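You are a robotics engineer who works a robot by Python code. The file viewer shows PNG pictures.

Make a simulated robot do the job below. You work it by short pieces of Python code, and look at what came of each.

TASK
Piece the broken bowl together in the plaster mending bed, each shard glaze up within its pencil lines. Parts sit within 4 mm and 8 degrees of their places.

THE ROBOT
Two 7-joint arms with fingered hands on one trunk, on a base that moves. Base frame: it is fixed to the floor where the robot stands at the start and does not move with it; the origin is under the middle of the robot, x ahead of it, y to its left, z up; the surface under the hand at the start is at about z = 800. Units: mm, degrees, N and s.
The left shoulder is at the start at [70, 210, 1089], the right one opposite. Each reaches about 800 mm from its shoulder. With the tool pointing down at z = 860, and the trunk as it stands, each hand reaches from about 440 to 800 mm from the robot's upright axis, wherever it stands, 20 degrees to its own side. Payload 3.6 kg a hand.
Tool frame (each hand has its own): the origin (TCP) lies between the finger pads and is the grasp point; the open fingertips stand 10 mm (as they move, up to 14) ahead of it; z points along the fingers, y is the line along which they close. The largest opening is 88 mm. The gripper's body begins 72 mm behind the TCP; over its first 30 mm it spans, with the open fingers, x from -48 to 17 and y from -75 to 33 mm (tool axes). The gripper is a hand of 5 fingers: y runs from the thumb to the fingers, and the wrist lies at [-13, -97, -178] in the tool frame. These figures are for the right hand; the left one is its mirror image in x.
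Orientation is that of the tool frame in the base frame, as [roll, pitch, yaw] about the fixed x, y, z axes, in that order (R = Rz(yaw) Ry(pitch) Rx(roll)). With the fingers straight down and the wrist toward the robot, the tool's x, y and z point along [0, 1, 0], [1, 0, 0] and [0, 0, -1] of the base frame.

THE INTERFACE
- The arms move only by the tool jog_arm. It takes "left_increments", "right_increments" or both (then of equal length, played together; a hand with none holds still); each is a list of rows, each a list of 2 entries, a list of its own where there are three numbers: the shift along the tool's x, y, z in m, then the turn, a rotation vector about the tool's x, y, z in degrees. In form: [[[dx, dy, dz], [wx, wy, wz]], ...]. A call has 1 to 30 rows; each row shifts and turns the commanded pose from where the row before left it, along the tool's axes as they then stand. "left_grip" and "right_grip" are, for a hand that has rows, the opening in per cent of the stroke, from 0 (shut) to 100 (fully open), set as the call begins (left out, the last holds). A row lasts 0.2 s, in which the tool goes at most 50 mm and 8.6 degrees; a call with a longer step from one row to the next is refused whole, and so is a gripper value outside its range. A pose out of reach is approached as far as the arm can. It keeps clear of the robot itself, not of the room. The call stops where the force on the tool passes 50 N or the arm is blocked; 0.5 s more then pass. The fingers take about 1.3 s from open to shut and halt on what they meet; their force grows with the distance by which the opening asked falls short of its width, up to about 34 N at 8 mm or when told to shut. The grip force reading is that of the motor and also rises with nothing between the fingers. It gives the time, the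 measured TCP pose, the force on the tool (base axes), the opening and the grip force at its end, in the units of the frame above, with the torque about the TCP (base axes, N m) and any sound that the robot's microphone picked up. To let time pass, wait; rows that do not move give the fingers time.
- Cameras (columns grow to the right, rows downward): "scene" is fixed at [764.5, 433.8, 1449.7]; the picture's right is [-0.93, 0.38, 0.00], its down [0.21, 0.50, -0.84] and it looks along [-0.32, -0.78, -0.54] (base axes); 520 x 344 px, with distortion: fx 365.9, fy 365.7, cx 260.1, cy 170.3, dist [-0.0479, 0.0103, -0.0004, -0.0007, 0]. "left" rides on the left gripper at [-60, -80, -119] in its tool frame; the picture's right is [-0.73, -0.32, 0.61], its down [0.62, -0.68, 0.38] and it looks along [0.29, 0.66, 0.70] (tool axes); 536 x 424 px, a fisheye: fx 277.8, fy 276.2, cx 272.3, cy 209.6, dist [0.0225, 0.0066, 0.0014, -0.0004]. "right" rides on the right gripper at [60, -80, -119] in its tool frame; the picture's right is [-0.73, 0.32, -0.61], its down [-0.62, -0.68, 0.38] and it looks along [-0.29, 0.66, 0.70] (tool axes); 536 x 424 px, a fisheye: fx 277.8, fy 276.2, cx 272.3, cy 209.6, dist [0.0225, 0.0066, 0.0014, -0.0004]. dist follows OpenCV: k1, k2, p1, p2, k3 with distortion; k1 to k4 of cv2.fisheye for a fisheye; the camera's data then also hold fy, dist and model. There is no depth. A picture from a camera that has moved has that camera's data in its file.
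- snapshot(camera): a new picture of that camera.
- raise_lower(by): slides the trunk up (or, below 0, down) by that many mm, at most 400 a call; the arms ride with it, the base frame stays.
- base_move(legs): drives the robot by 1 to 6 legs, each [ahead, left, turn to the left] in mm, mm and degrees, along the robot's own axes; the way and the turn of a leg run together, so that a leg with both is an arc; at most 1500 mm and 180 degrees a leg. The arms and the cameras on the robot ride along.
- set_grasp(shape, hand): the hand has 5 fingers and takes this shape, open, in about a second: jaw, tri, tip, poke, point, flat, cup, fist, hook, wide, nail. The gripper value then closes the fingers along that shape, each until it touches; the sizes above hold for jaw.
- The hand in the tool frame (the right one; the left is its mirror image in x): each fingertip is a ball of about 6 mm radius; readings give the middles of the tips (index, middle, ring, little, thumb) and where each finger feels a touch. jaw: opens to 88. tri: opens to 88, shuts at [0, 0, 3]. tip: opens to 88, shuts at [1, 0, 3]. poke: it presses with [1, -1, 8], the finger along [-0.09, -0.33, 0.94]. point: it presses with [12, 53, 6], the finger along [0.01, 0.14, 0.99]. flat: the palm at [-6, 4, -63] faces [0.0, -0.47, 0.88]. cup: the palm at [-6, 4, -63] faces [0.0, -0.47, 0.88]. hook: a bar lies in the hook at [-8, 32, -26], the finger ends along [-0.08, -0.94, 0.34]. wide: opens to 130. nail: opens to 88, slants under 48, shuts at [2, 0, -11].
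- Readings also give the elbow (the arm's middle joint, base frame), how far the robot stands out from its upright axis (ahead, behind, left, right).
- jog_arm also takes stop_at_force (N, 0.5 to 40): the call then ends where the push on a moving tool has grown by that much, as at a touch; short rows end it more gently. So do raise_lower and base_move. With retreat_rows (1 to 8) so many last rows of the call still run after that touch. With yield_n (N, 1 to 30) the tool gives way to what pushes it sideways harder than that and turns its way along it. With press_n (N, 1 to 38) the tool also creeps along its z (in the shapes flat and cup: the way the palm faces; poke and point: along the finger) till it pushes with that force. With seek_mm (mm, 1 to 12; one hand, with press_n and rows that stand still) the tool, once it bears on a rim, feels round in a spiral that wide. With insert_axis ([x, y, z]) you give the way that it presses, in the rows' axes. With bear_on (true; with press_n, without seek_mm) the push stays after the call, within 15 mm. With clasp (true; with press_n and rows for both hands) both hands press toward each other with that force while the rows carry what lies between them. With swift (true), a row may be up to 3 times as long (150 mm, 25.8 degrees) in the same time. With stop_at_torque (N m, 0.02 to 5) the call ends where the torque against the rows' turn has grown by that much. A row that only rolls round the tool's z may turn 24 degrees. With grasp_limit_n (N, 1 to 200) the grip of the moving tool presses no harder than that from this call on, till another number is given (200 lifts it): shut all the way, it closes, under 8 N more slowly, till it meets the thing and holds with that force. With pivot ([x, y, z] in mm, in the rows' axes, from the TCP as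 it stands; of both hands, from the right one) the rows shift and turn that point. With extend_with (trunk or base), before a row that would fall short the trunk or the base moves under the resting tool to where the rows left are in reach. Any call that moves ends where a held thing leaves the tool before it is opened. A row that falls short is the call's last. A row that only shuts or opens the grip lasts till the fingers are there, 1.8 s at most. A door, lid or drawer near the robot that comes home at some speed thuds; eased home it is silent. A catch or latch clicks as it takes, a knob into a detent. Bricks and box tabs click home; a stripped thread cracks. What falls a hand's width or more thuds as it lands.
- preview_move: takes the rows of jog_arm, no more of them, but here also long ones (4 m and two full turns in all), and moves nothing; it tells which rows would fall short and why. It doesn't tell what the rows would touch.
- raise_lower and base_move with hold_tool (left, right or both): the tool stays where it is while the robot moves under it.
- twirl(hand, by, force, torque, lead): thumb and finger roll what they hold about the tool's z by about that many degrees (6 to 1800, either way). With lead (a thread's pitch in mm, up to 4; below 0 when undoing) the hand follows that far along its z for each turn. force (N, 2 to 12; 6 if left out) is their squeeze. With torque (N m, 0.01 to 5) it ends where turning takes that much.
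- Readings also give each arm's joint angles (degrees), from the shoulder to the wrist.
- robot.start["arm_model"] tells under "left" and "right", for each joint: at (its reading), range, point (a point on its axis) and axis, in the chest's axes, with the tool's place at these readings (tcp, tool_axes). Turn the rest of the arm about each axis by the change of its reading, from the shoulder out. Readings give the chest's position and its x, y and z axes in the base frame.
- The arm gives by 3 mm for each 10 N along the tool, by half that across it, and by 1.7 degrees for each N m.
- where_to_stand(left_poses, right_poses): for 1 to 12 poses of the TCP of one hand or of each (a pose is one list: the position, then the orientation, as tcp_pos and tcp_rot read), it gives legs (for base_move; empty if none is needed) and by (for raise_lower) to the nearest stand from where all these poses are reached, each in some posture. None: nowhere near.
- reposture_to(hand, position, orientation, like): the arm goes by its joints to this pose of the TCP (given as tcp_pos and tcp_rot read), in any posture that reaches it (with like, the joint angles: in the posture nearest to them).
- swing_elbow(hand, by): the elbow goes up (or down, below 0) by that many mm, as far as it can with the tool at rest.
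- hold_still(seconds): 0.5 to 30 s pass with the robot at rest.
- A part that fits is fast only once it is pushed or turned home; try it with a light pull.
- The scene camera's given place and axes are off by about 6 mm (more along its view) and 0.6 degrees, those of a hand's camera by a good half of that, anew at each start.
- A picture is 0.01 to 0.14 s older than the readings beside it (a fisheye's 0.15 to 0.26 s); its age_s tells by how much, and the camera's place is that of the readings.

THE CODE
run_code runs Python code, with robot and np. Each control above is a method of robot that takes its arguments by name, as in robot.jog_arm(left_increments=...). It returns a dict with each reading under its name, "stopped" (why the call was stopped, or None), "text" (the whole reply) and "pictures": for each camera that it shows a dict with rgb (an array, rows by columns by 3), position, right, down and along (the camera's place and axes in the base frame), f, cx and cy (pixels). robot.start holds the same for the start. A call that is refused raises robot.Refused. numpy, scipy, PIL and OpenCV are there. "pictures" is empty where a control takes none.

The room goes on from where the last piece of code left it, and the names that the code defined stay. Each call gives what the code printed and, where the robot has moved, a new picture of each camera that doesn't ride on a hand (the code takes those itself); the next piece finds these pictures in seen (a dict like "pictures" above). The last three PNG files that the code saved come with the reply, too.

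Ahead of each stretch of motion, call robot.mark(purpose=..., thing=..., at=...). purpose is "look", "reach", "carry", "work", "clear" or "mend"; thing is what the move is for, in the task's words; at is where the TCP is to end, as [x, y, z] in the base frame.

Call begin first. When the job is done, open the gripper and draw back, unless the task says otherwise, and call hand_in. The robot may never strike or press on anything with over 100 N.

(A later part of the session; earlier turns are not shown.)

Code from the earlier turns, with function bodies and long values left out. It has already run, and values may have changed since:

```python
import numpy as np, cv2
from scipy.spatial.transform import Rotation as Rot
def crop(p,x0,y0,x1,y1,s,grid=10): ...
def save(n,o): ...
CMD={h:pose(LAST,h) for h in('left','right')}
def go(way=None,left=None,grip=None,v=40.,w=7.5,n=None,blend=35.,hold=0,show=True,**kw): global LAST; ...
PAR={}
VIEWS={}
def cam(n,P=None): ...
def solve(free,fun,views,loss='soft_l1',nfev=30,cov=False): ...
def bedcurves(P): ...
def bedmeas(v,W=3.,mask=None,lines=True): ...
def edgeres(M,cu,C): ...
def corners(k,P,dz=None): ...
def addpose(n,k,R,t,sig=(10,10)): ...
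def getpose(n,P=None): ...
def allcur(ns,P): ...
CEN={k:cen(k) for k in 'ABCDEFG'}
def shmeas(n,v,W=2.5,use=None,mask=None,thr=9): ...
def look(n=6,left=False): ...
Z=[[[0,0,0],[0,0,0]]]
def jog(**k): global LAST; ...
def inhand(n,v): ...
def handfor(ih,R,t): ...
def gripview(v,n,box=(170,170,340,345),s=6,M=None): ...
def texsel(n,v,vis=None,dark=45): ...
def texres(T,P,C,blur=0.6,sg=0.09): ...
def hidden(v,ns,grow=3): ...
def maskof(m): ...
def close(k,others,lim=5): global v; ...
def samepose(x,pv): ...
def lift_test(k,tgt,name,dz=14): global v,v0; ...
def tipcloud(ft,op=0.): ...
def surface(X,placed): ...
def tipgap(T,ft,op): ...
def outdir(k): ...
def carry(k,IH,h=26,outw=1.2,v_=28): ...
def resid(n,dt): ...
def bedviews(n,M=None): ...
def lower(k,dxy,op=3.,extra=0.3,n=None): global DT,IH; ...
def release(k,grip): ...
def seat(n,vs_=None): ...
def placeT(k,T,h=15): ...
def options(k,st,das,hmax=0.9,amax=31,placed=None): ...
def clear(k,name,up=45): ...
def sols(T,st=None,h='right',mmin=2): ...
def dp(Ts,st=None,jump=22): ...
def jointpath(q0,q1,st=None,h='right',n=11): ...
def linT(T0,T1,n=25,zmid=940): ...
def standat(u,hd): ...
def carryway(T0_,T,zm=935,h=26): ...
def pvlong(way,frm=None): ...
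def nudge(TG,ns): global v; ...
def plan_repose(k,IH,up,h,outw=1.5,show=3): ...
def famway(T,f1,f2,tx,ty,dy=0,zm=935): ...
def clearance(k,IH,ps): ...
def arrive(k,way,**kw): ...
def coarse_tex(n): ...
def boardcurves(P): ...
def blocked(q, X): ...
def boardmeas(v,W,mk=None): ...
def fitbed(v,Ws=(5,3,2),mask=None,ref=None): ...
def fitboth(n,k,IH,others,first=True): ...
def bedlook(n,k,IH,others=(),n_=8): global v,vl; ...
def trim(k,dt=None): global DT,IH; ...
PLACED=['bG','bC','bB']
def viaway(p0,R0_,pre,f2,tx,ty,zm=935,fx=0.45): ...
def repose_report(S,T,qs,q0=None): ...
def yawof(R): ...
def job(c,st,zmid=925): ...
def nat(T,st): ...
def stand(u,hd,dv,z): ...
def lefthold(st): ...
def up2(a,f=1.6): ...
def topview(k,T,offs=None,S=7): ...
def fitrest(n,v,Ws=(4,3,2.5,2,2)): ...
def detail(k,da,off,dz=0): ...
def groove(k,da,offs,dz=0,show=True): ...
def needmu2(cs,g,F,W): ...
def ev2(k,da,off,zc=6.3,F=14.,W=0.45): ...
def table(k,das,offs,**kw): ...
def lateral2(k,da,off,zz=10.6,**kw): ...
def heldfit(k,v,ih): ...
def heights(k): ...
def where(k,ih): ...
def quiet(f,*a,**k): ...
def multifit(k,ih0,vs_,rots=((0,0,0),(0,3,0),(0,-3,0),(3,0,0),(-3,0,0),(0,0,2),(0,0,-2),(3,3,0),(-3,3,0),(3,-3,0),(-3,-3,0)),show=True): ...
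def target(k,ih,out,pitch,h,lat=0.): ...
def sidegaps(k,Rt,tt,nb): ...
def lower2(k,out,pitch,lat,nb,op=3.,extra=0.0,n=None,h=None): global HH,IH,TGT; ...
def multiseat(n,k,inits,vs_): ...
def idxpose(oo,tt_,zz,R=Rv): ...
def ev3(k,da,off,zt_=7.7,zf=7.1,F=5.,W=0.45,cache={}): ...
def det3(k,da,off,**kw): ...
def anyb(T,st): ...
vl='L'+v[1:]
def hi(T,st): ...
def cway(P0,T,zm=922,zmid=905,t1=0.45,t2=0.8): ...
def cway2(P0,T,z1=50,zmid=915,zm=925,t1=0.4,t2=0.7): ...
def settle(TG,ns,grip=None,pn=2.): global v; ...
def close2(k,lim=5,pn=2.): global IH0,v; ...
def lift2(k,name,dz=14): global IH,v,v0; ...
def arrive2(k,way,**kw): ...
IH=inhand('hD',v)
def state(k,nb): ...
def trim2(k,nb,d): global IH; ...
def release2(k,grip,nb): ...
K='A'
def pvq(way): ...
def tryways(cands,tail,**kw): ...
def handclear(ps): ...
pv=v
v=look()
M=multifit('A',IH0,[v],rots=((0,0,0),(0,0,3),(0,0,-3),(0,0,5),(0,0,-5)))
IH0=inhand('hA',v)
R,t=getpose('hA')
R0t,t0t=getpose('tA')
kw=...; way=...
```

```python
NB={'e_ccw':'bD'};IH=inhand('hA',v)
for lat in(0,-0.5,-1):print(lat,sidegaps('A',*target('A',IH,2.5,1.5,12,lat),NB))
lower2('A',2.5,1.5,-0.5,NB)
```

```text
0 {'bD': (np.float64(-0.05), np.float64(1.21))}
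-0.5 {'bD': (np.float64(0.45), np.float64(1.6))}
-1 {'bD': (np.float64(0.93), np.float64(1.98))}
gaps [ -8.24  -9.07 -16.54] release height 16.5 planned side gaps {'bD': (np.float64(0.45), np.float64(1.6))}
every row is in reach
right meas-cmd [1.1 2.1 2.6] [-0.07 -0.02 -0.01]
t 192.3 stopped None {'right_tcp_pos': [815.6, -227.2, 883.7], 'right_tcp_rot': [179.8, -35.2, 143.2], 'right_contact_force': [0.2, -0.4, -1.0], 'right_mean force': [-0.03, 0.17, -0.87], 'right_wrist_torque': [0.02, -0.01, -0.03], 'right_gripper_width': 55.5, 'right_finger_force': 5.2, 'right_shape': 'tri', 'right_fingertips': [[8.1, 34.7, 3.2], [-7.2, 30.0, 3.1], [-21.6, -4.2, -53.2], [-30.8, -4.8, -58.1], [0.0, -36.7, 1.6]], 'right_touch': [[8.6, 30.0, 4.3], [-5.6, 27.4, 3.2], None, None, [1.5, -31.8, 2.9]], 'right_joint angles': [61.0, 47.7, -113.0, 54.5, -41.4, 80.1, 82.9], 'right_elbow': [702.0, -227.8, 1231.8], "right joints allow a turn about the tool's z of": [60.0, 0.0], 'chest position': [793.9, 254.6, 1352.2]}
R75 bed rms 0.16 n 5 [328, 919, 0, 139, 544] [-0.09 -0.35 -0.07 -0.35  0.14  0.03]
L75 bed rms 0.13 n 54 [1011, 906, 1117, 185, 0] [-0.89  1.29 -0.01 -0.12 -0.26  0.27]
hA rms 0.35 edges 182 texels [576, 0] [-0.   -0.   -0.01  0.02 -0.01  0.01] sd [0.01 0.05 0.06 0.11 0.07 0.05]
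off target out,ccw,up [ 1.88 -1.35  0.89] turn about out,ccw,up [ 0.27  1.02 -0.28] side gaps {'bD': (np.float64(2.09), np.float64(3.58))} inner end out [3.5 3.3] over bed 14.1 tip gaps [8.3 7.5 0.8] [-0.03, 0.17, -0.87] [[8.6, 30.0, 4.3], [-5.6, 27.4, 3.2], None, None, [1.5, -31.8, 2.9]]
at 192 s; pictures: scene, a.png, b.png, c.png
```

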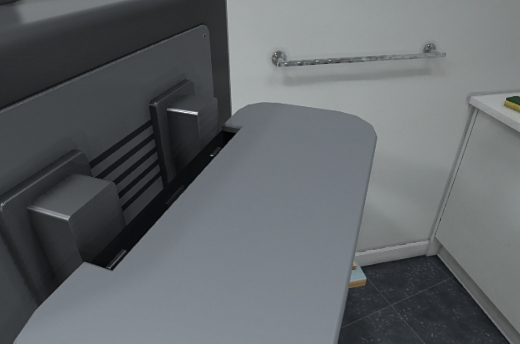

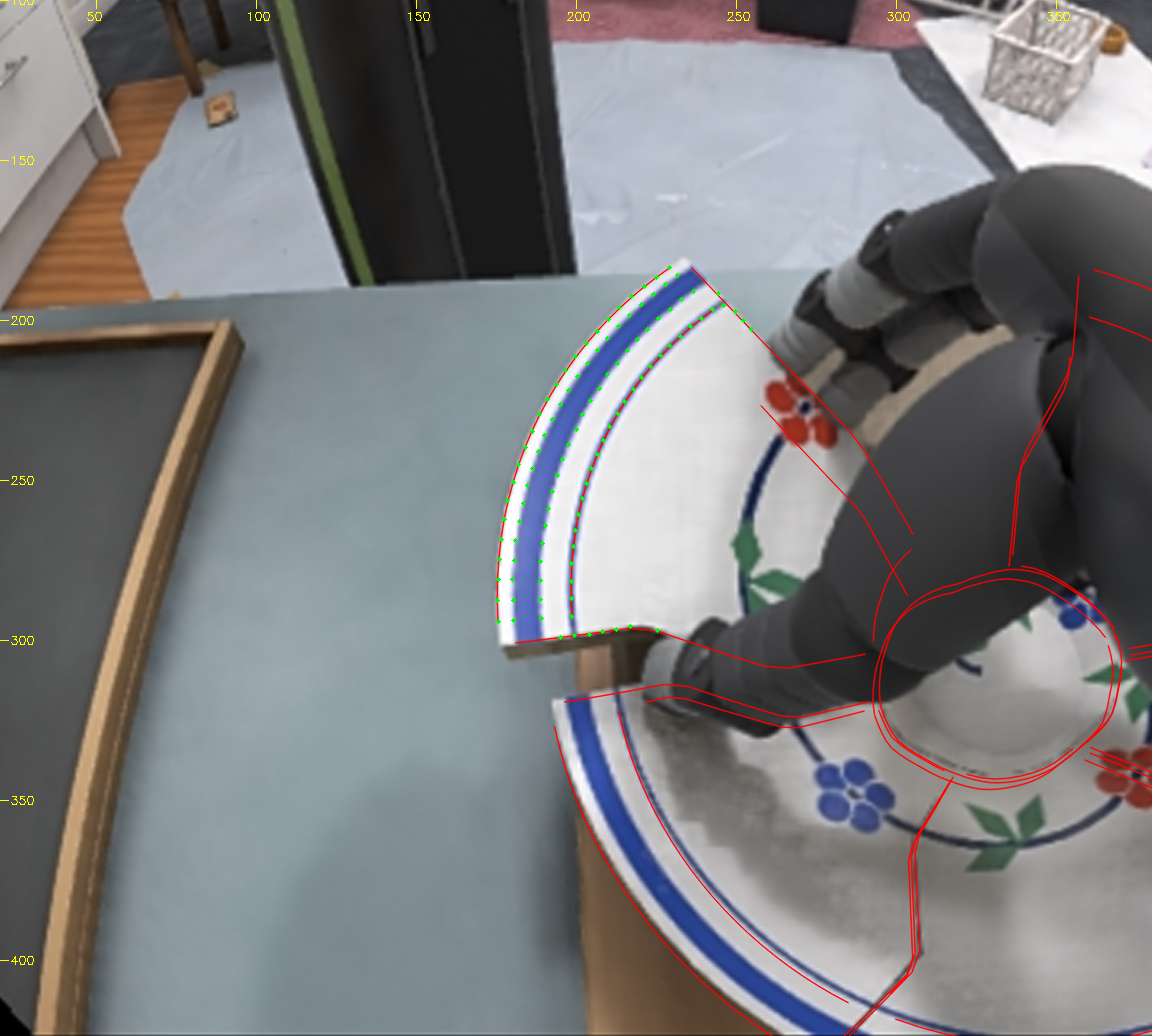

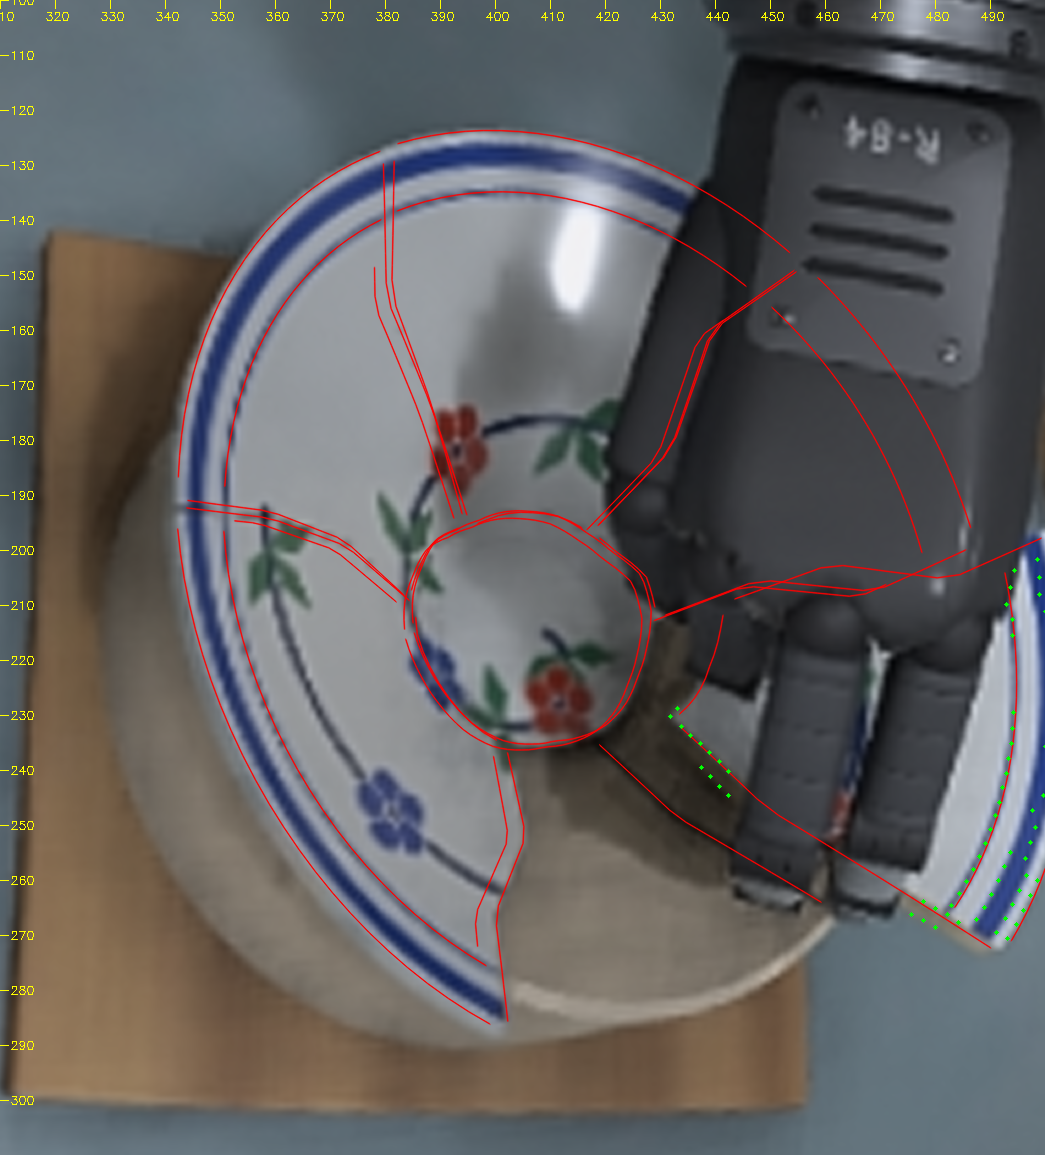

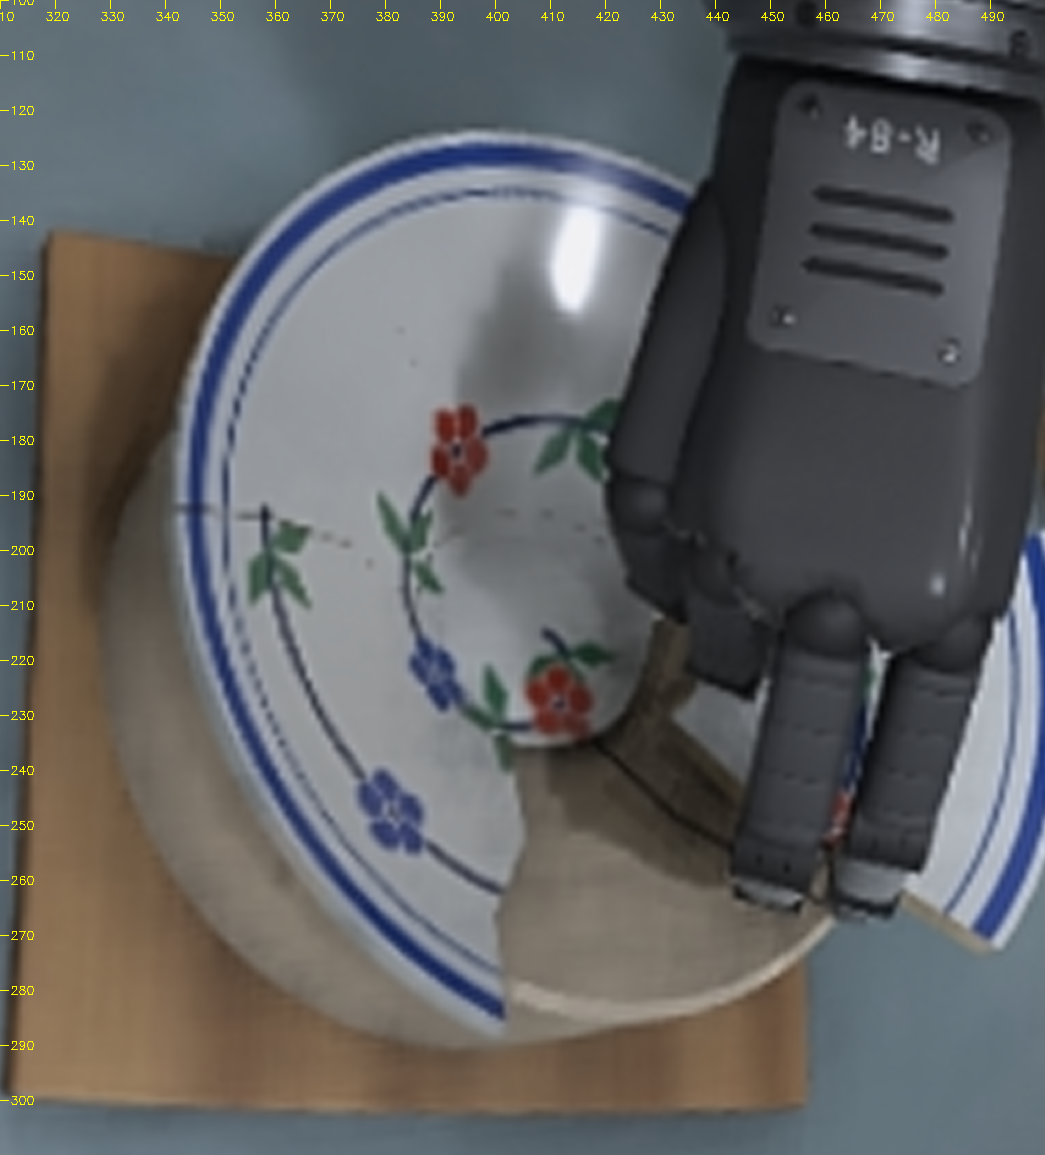

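```python
def refine(x,heldn,refs,free=(),Ws=(3,2.5,2)):
    mk=maskof(hidden(x,[heldn] if heldn else []));mb=maskof(hidden(x,PLACED+([heldn] if heldn else [])));hm=VIEWS[x]['hm']
    def mkb(k,X,uv):
        i=np.clip(np.round(uv).astype(int),0,[535,423]);ok=~hm[i[:,1],i[:,0]]
        if k=='bot':ok&=~blocked(cam(x),X+np.r_[(X[:,:2]-PAR['bed'][:2]).T*0.06,[np.zeros(len(X))]].T)
        return ok&mb(k,X,uv)
    cu={**bedcurves(PAR),**boardcurves(PAR),**allcur(refs,PAR)}
    for W in Ws:
        M=bedmeas(x,W,mkb)+boardmeas(x,W,mkb)+sum([shmeas(n,x,W,use=('e_rim','thin','bin','bout','band')+tuple(e for m_,e in free if m_==n),mask=mk) for n in refs],[])
        T_=[texsel(n,x,(lambda Wd,uv:mk(None,None,uv))) for n in PLACED]
        e,sd=solve(['v_'+x],lambda P,C:np.r_[edgeres(M,cu,C),texres(T_,P,C,sg=0.25)],[x],nfev=6,cov=True)
    print(x,'refined rms',round(e,2),'n',sum(len(m[2]) for m in M),PAR['v_'+x]);return M
Mr=refine(v,'hA',['bD','bC'],free=[('bD','e_cw')]);M=multifit('A',IH,[v,vl],rots=((0,0,0),(0,-2.5,0)),show=False);state('A',NB);bedviews('hA',M+Mr)
```

```text
R75 refined rms 0.17 n 105 [-0.57 -0.55 -0.12 -0.62  0.18 -0.01]
hA rms 0.22 edges 176 texels [579, 0] [-0.01 -0.01  0.01 -0.    0.05 -0.  ] sd [0.02 0.03 0.03 0.1  0.08 0.05]
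off target out,ccw,up [ 1.97 -0.48  0.4 ] turn about out,ccw,up [ 0.48  0.5  -0.37] side gaps {'bD': (np.float64(1.22), np.float64(2.98))} inner end out [3.8 3.6] over bed 13.7 tip gaps [8.  7.4 0.1] [-0.03, 0.17, -0.87] [[8.6, 30.0, 4.3], [-5.6, 27.4, 3.2], None, None, [1.5, -31.8, 2.9]]
at 192 s; pictures: a.png, b.png, c.png
```

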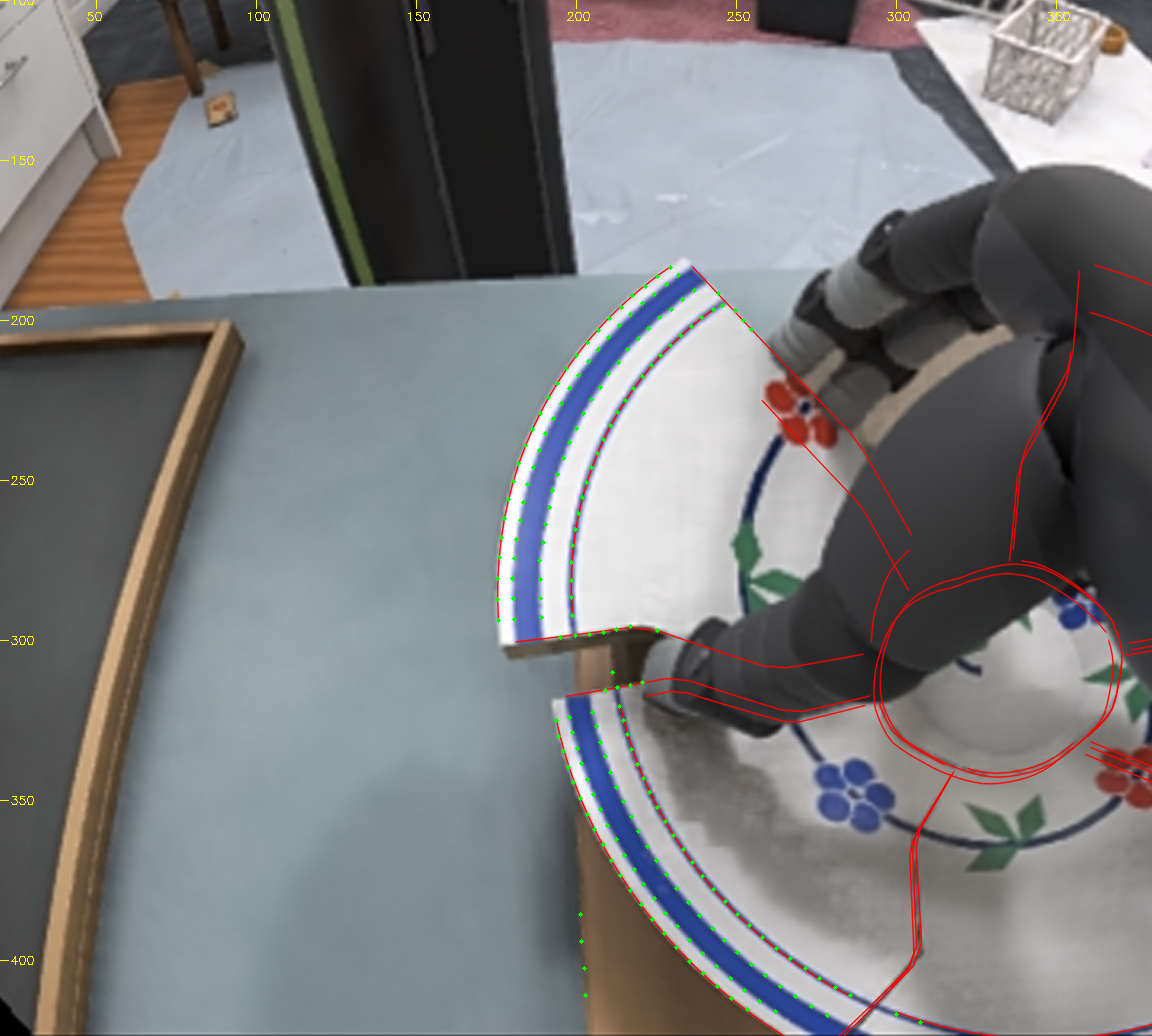

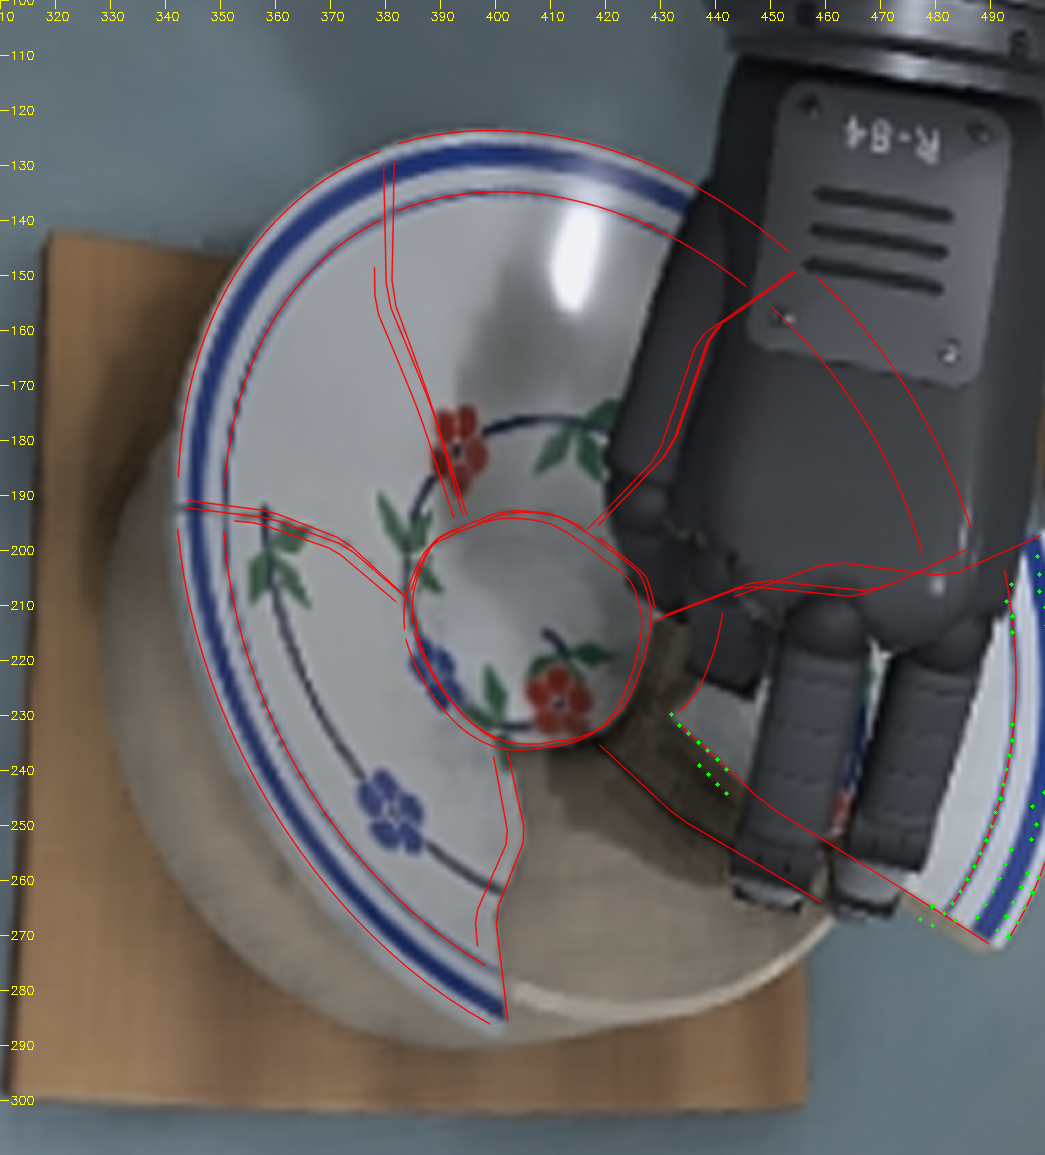

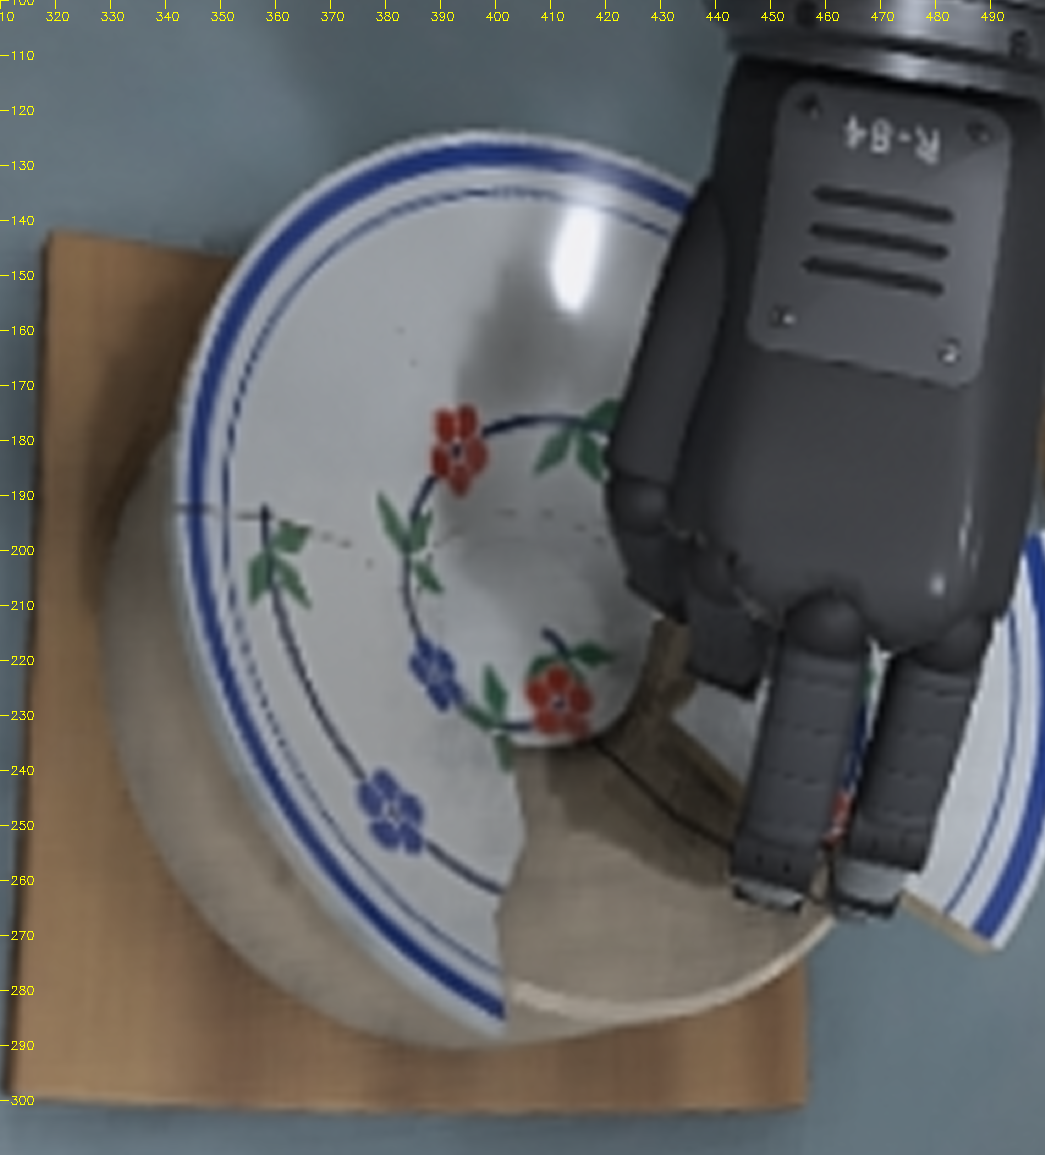

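```python
def trim2(k,nb,d,refs,free):
    global IH
    nm='h'+k;IH=inhand(nm,v);o=outdir(k);tg=np.array([-o[1],o[0],0]);p0,R0_=CMD['right']
    go([(p0+d[0]*o+d[1]*tg+[0,0,d[2]],R0_)],n=1,hold=2,show=False)
    MB_=bedlook(nm,k,IH,PLACED);refine(v,nm,refs,free);M=multifit(k,IH,[v,vl],rots=((0,0,0),),show=False);state(k,nb);R,t=getpose(nm);ci=corners(k,PAR,0)[2:]
    return sidegaps(k,R,t,nb),((ci@R.T+t-PAR['bed']-ci)@o).min()
def release2(k,grip,nb,refs):
    jog(right_increments=Z*2,right_grip=float(grip));n='b'+k;o=outdir(k)
    addpose(n,k,np.eye(3),PAR['bed']+0.5*o+[0,0,0.3],(4,6));MB_=bedlook(n,k,None,PLACED);refine(v,n,refs);M=seat(n);bedviews(n,M)
    R,t=getpose(n);Cn=corners(k,PAR);print('corners off (out,ccw,up)',((Cn@R.T+t-PAR['bed']-Cn)@np.c_[o,[-o[1],o[0],0],[0,0,1]]).round(1).tolist(),sidegaps(k,R,t,nb))
sg,inn=trim2('A',NB,(-1.6,0.3,-0.5),['bD','bC'],[('bD','e_cw')])
if 0.25<sg['bD'][0]<1.2 and inn>1.0:
    robot.mark(purpose='clear',thing='wall shard with the red flower',at=[float(a) for a in CMD['right'][0]+[0,0,45]])
    release2('A',78,NB,['bD','bC'])
```

```text
R76 bed rms 0.16 n 5 [189, 919, 0, 142, 520] [-0.06 -0.06 -0.21 -0.46  0.09 -0.03]
L76 bed rms 0.14 n 52 [1011, 858, 1117, 185, 0] [-1.51  0.77 -0.75 -0.32 -0.32  0.18]
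R76 refined rms 0.19 n 108 [-0.65 -0.59 -0.27 -0.66  0.11  0.03]
hA rms 0.26 edges 184 texels [579, 0] [-0.01 -0.   -0.    0.01  0.02  0.01] sd [0.02 0.04 0.05 0.04 0.08 0.03]
off target out,ccw,up [-0.53  0.46 -0.26] turn about out,ccw,up [ 0.52  0.24 -0.3 ] side gaps {'bD': (np.float64(-0.13), np.float64(0.75))} inner end out [1.4 1.2] over bed 14.5 tip gaps [8.7 8.  0.3] [0.22, -0.25, -0.62] [[8.9, 29.7, 4.1], [-6.5, 27.0, 3.2], None, None, [1.6, -32.1, 2.4]]
at 193 s; pictures: scene
```

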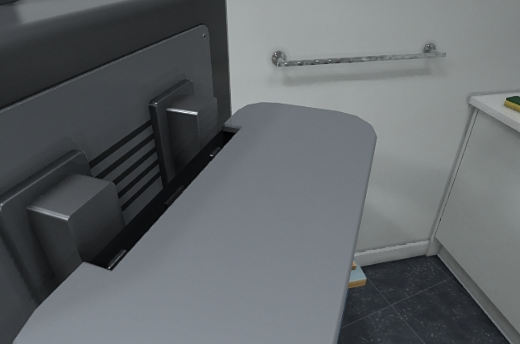

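```python
sg,inn=trim2('A',NB,(0.4,-0.45,0.),['bD','bC'],[('bD','e_cw')])
if 0.15<sg['bD'][0]<1.3 and inn>1.0:
    robot.mark(purpose='clear',thing='wall shard with the red flower',at=[float(a) for a in CMD['right'][0]+[0,0,45]])
    release2('A',78,NB,['bD','bC'])
```

```text
R77 bed rms 0.1 n 6 [175, 919, 0, 138, 517] [-1.08 -0.13 -0.19 -0.19  0.07  0.  ]
L77 bed rms 0.14 n 53 [1011, 858, 1117, 185, 0] [-1.41  0.66 -0.83 -0.31 -0.33  0.18]
R77 refined rms 0.15 n 108 [-1.34 -0.2  -0.43 -0.27  0.07  0.13]
hA rms 0.28 edges 185 texels [580, 0] [-0.    0.02 -0.05 -0.01 -0.06  0.  ] sd [0.01 0.03 0.03 0.07 0.11 0.04]
off target out,ccw,up [ 0.02  0.22 -0.77] turn about out,ccw,up [ 0.07  0.92 -0.27] side gaps {'bD': (np.float64(0.25), np.float64(1.28))} inner end out [1.7 1.5] over bed 13.9 tip gaps [ 8.6  7.8 -0.2] [-0.14, 0.21, -0.35] [[8.8, 29.1, 4.5], [-5.7, 27.0, 3.2], None, None, [0.8, -32.4, 3.4]]
t 195.4 stopped None {'right_tcp_pos': [815.5, -229.4, 883.3], 'right_tcp_rot': [179.9, -35.2, 143.1], 'right_contact_force': [-0.2, -0.6, 1.2], 'right_mean force': [0.1, 0.01, -0.03], 'right_wrist_torque': [-0.03, -0.01, 0.02], 'right_gripper_width': 67.3, 'right_finger_force': 0.0, 'right_shape': 'tri', 'right_fingertips': [[7.6, 41.2, 2.3], [-7.2, 39.8, 3.8], [-20.7, -6.4, -46.9], [-30.3, -7.1, -53.2], [0.3, -40.8, 1.9]], 'right_joint angles': [60.9, 47.3, -112.8, 53.6, -41.3, 80.5, 82.6], 'right_elbow': [701.4, -225.1, 1232.8], "right joints allow a turn about the tool's z of": [60.0, 0.0], 'chest position': [794.0, 254.7, 1352.2]}
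R78 bed rms 0.09 n 6 [178, 919, 0, 136, 518] [-1.3  -0.45 -0.36 -0.05  0.12  0.02]
L78 bed rms 0.13 n 38 [1011, 862, 1117, 185, 0] [-1.44  0.63 -0.87 -0.32 -0.32  0.16]
R78 refined rms 0.14 n 102 [-1.8  -0.37 -0.46 -0.13  0.05  0.15]
bA rms 0.25 edges 143 texels [569, 0] [ 0.02  0.87  1.73 -1.82  0.52  2.61] sd [0.   0.04 0.06 0.13 0.08 0.07]
bA |d| 2.4 up-slope,ccw,normal [ 1.87 -0.75  1.24] roll,pitch,spin [2.92 0.53 1.27]
corners off (out,ccw,up) [[-1.0, -0.7, 3.4], [3.0, -0.5, 0.5], [0.2, -1.9, 2.8], [1.4, -1.9, 2.0]] {'bD': (np.float64(-0.7), np.float64(0.68))}
at 195 s; pictures: scene, a.png, b.png, c.png
```

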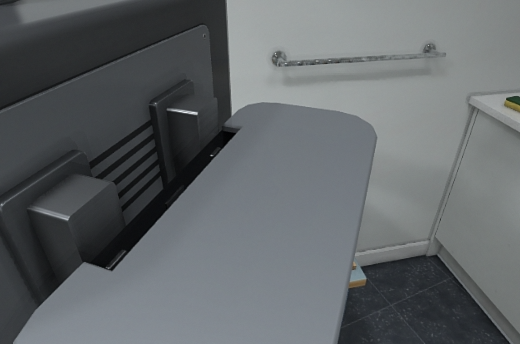

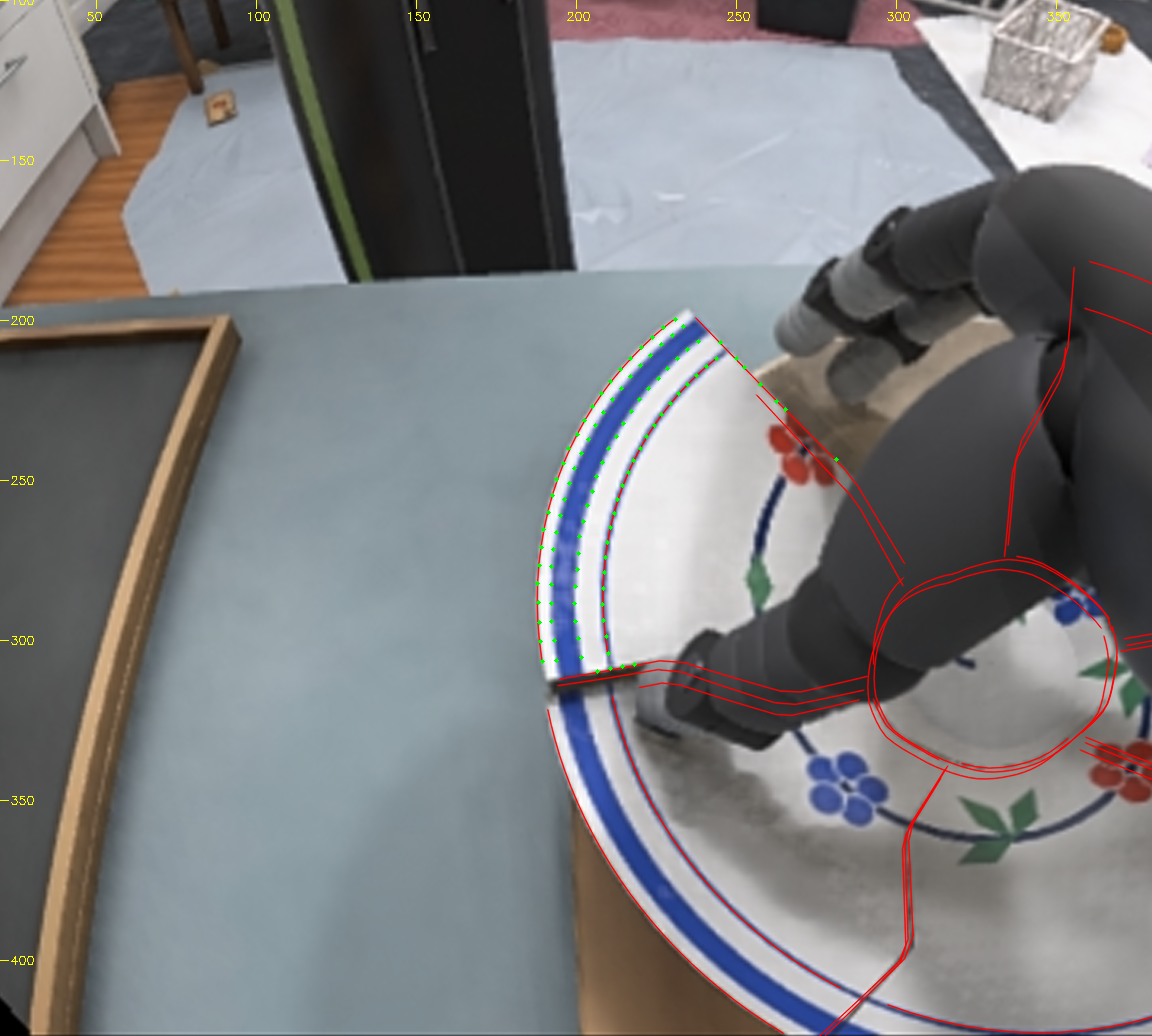

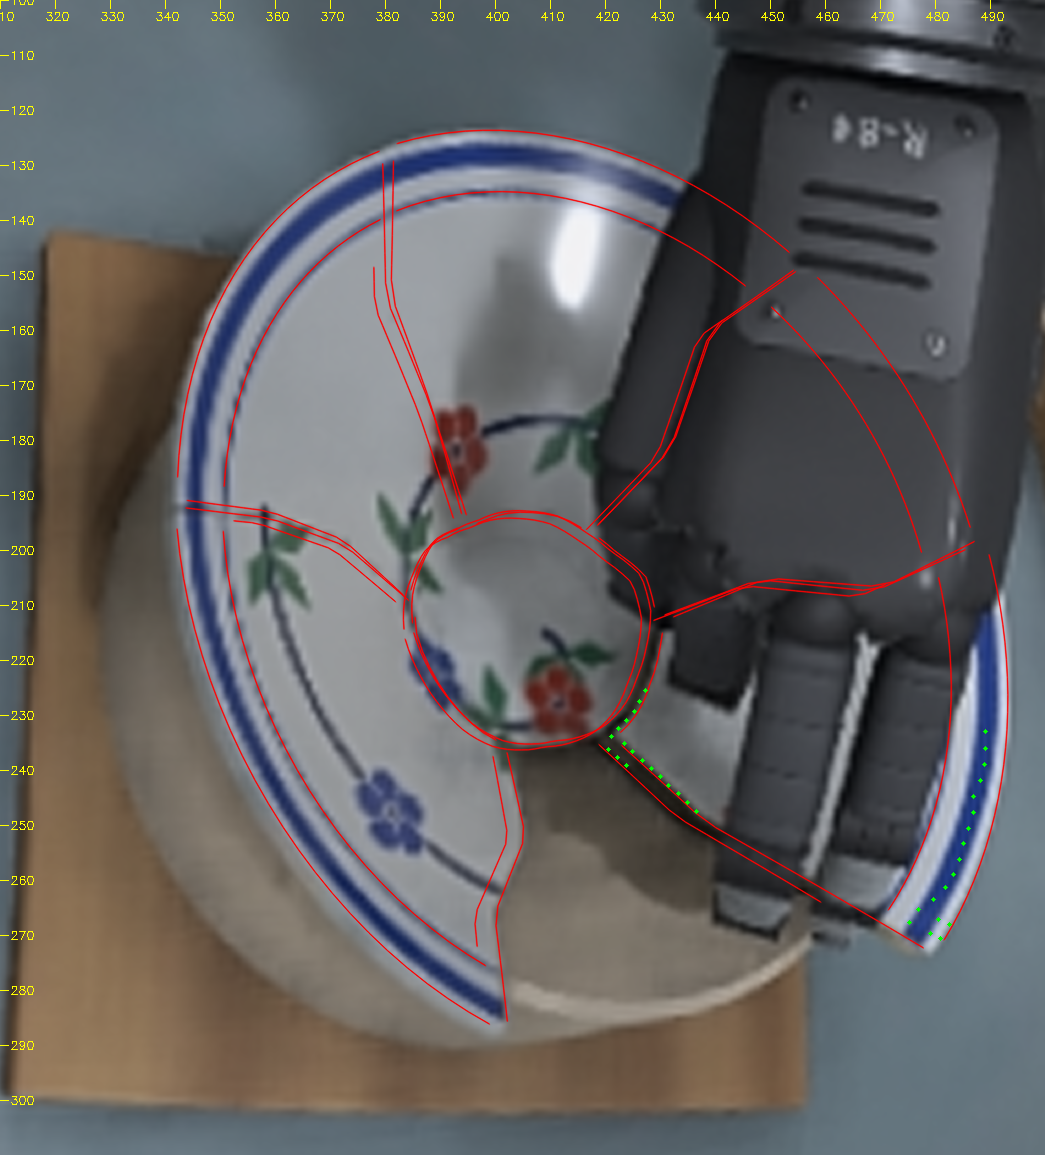

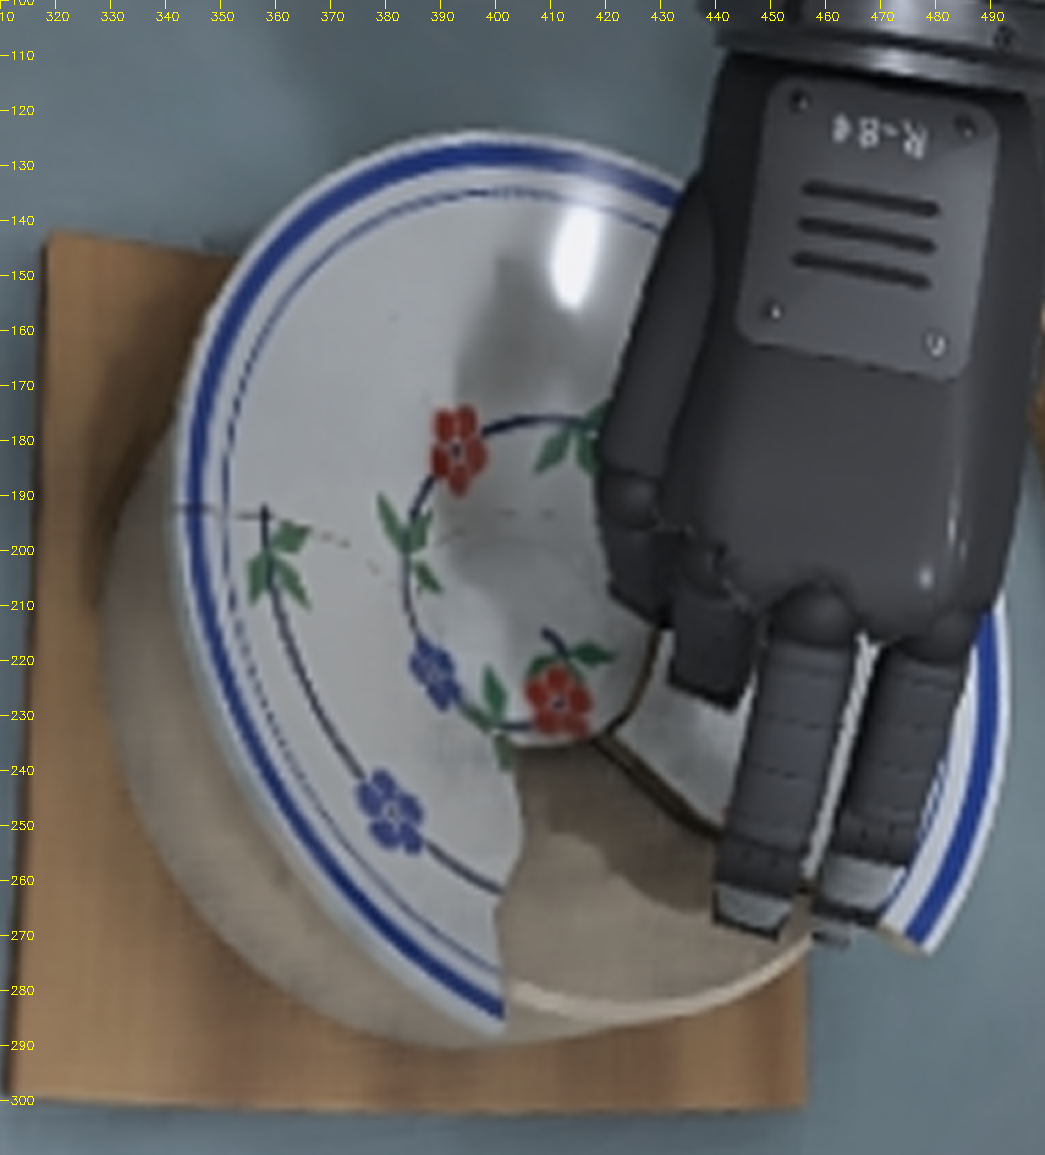

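```python
r=robot.hold_still(seconds=0.5);LAST=r
def recheck(k,nb,refs,inits=None):
    n='b'+k;o=outdir(k);MB_=bedlook(n,k,None,[p for p in PLACED if p!=n]);refine(v,n,refs);M=multiseat(n,k,[getpose(n),(np.eye(3),PAR['bed']+0.5*o)],[v,vl]);bedviews(n,M)
    R,t=getpose(n);Cn=corners(k,PAR);print('corners off (out,ccw,up)',((Cn@R.T+t-PAR['bed']-Cn)@np.c_[o,[-o[1],o[0],0],[0,0,1]]).round(1).tolist(),sidegaps(k,R,t,nb))
recheck('A',NB,['bD','bC']);save('c.png',crop(VIEWS[v],170,180,380,400,5))
```

```text
R79 bed rms 0.09 n 6 [178, 919, 0, 136, 518] [-1.18 -0.43 -0.44 -0.04  0.15  0.02]
L79 bed rms 0.13 n 38 [1011, 860, 1117, 185, 0] [-1.42  0.63 -0.8  -0.33 -0.33  0.15]
R79 refined rms 0.14 n 104 [-1.74 -0.42 -0.42 -0.11  0.07  0.16]
(143, 0.22) bA |d| 2.6 up-slope,ccw,normal [ 1.98 -0.68  1.52] roll,pitch,spin [3.46 0.61 1.07]
(142, 0.22) bA |d| 2.7 up-slope,ccw,normal [ 2.02 -0.5   1.8 ] roll,pitch,spin [3.42 0.67 1.12]
bA rms 0.22 edges 143 texels [573, 0] [0. 0. 0. 0. 0. 0.] sd [0.01 0.   0.02 0.06 0.06 0.05]
corners off (out,ccw,up) [[-1.1, -0.9, 4.1], [3.0, -0.6, 0.4], [0.1, -1.7, 3.3], [1.3, -1.8, 2.2]] {'bD': (np.float64(-0.74), np.float64(0.58))}
at 196 s; pictures: scene, a.png, b.png, c.png
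```

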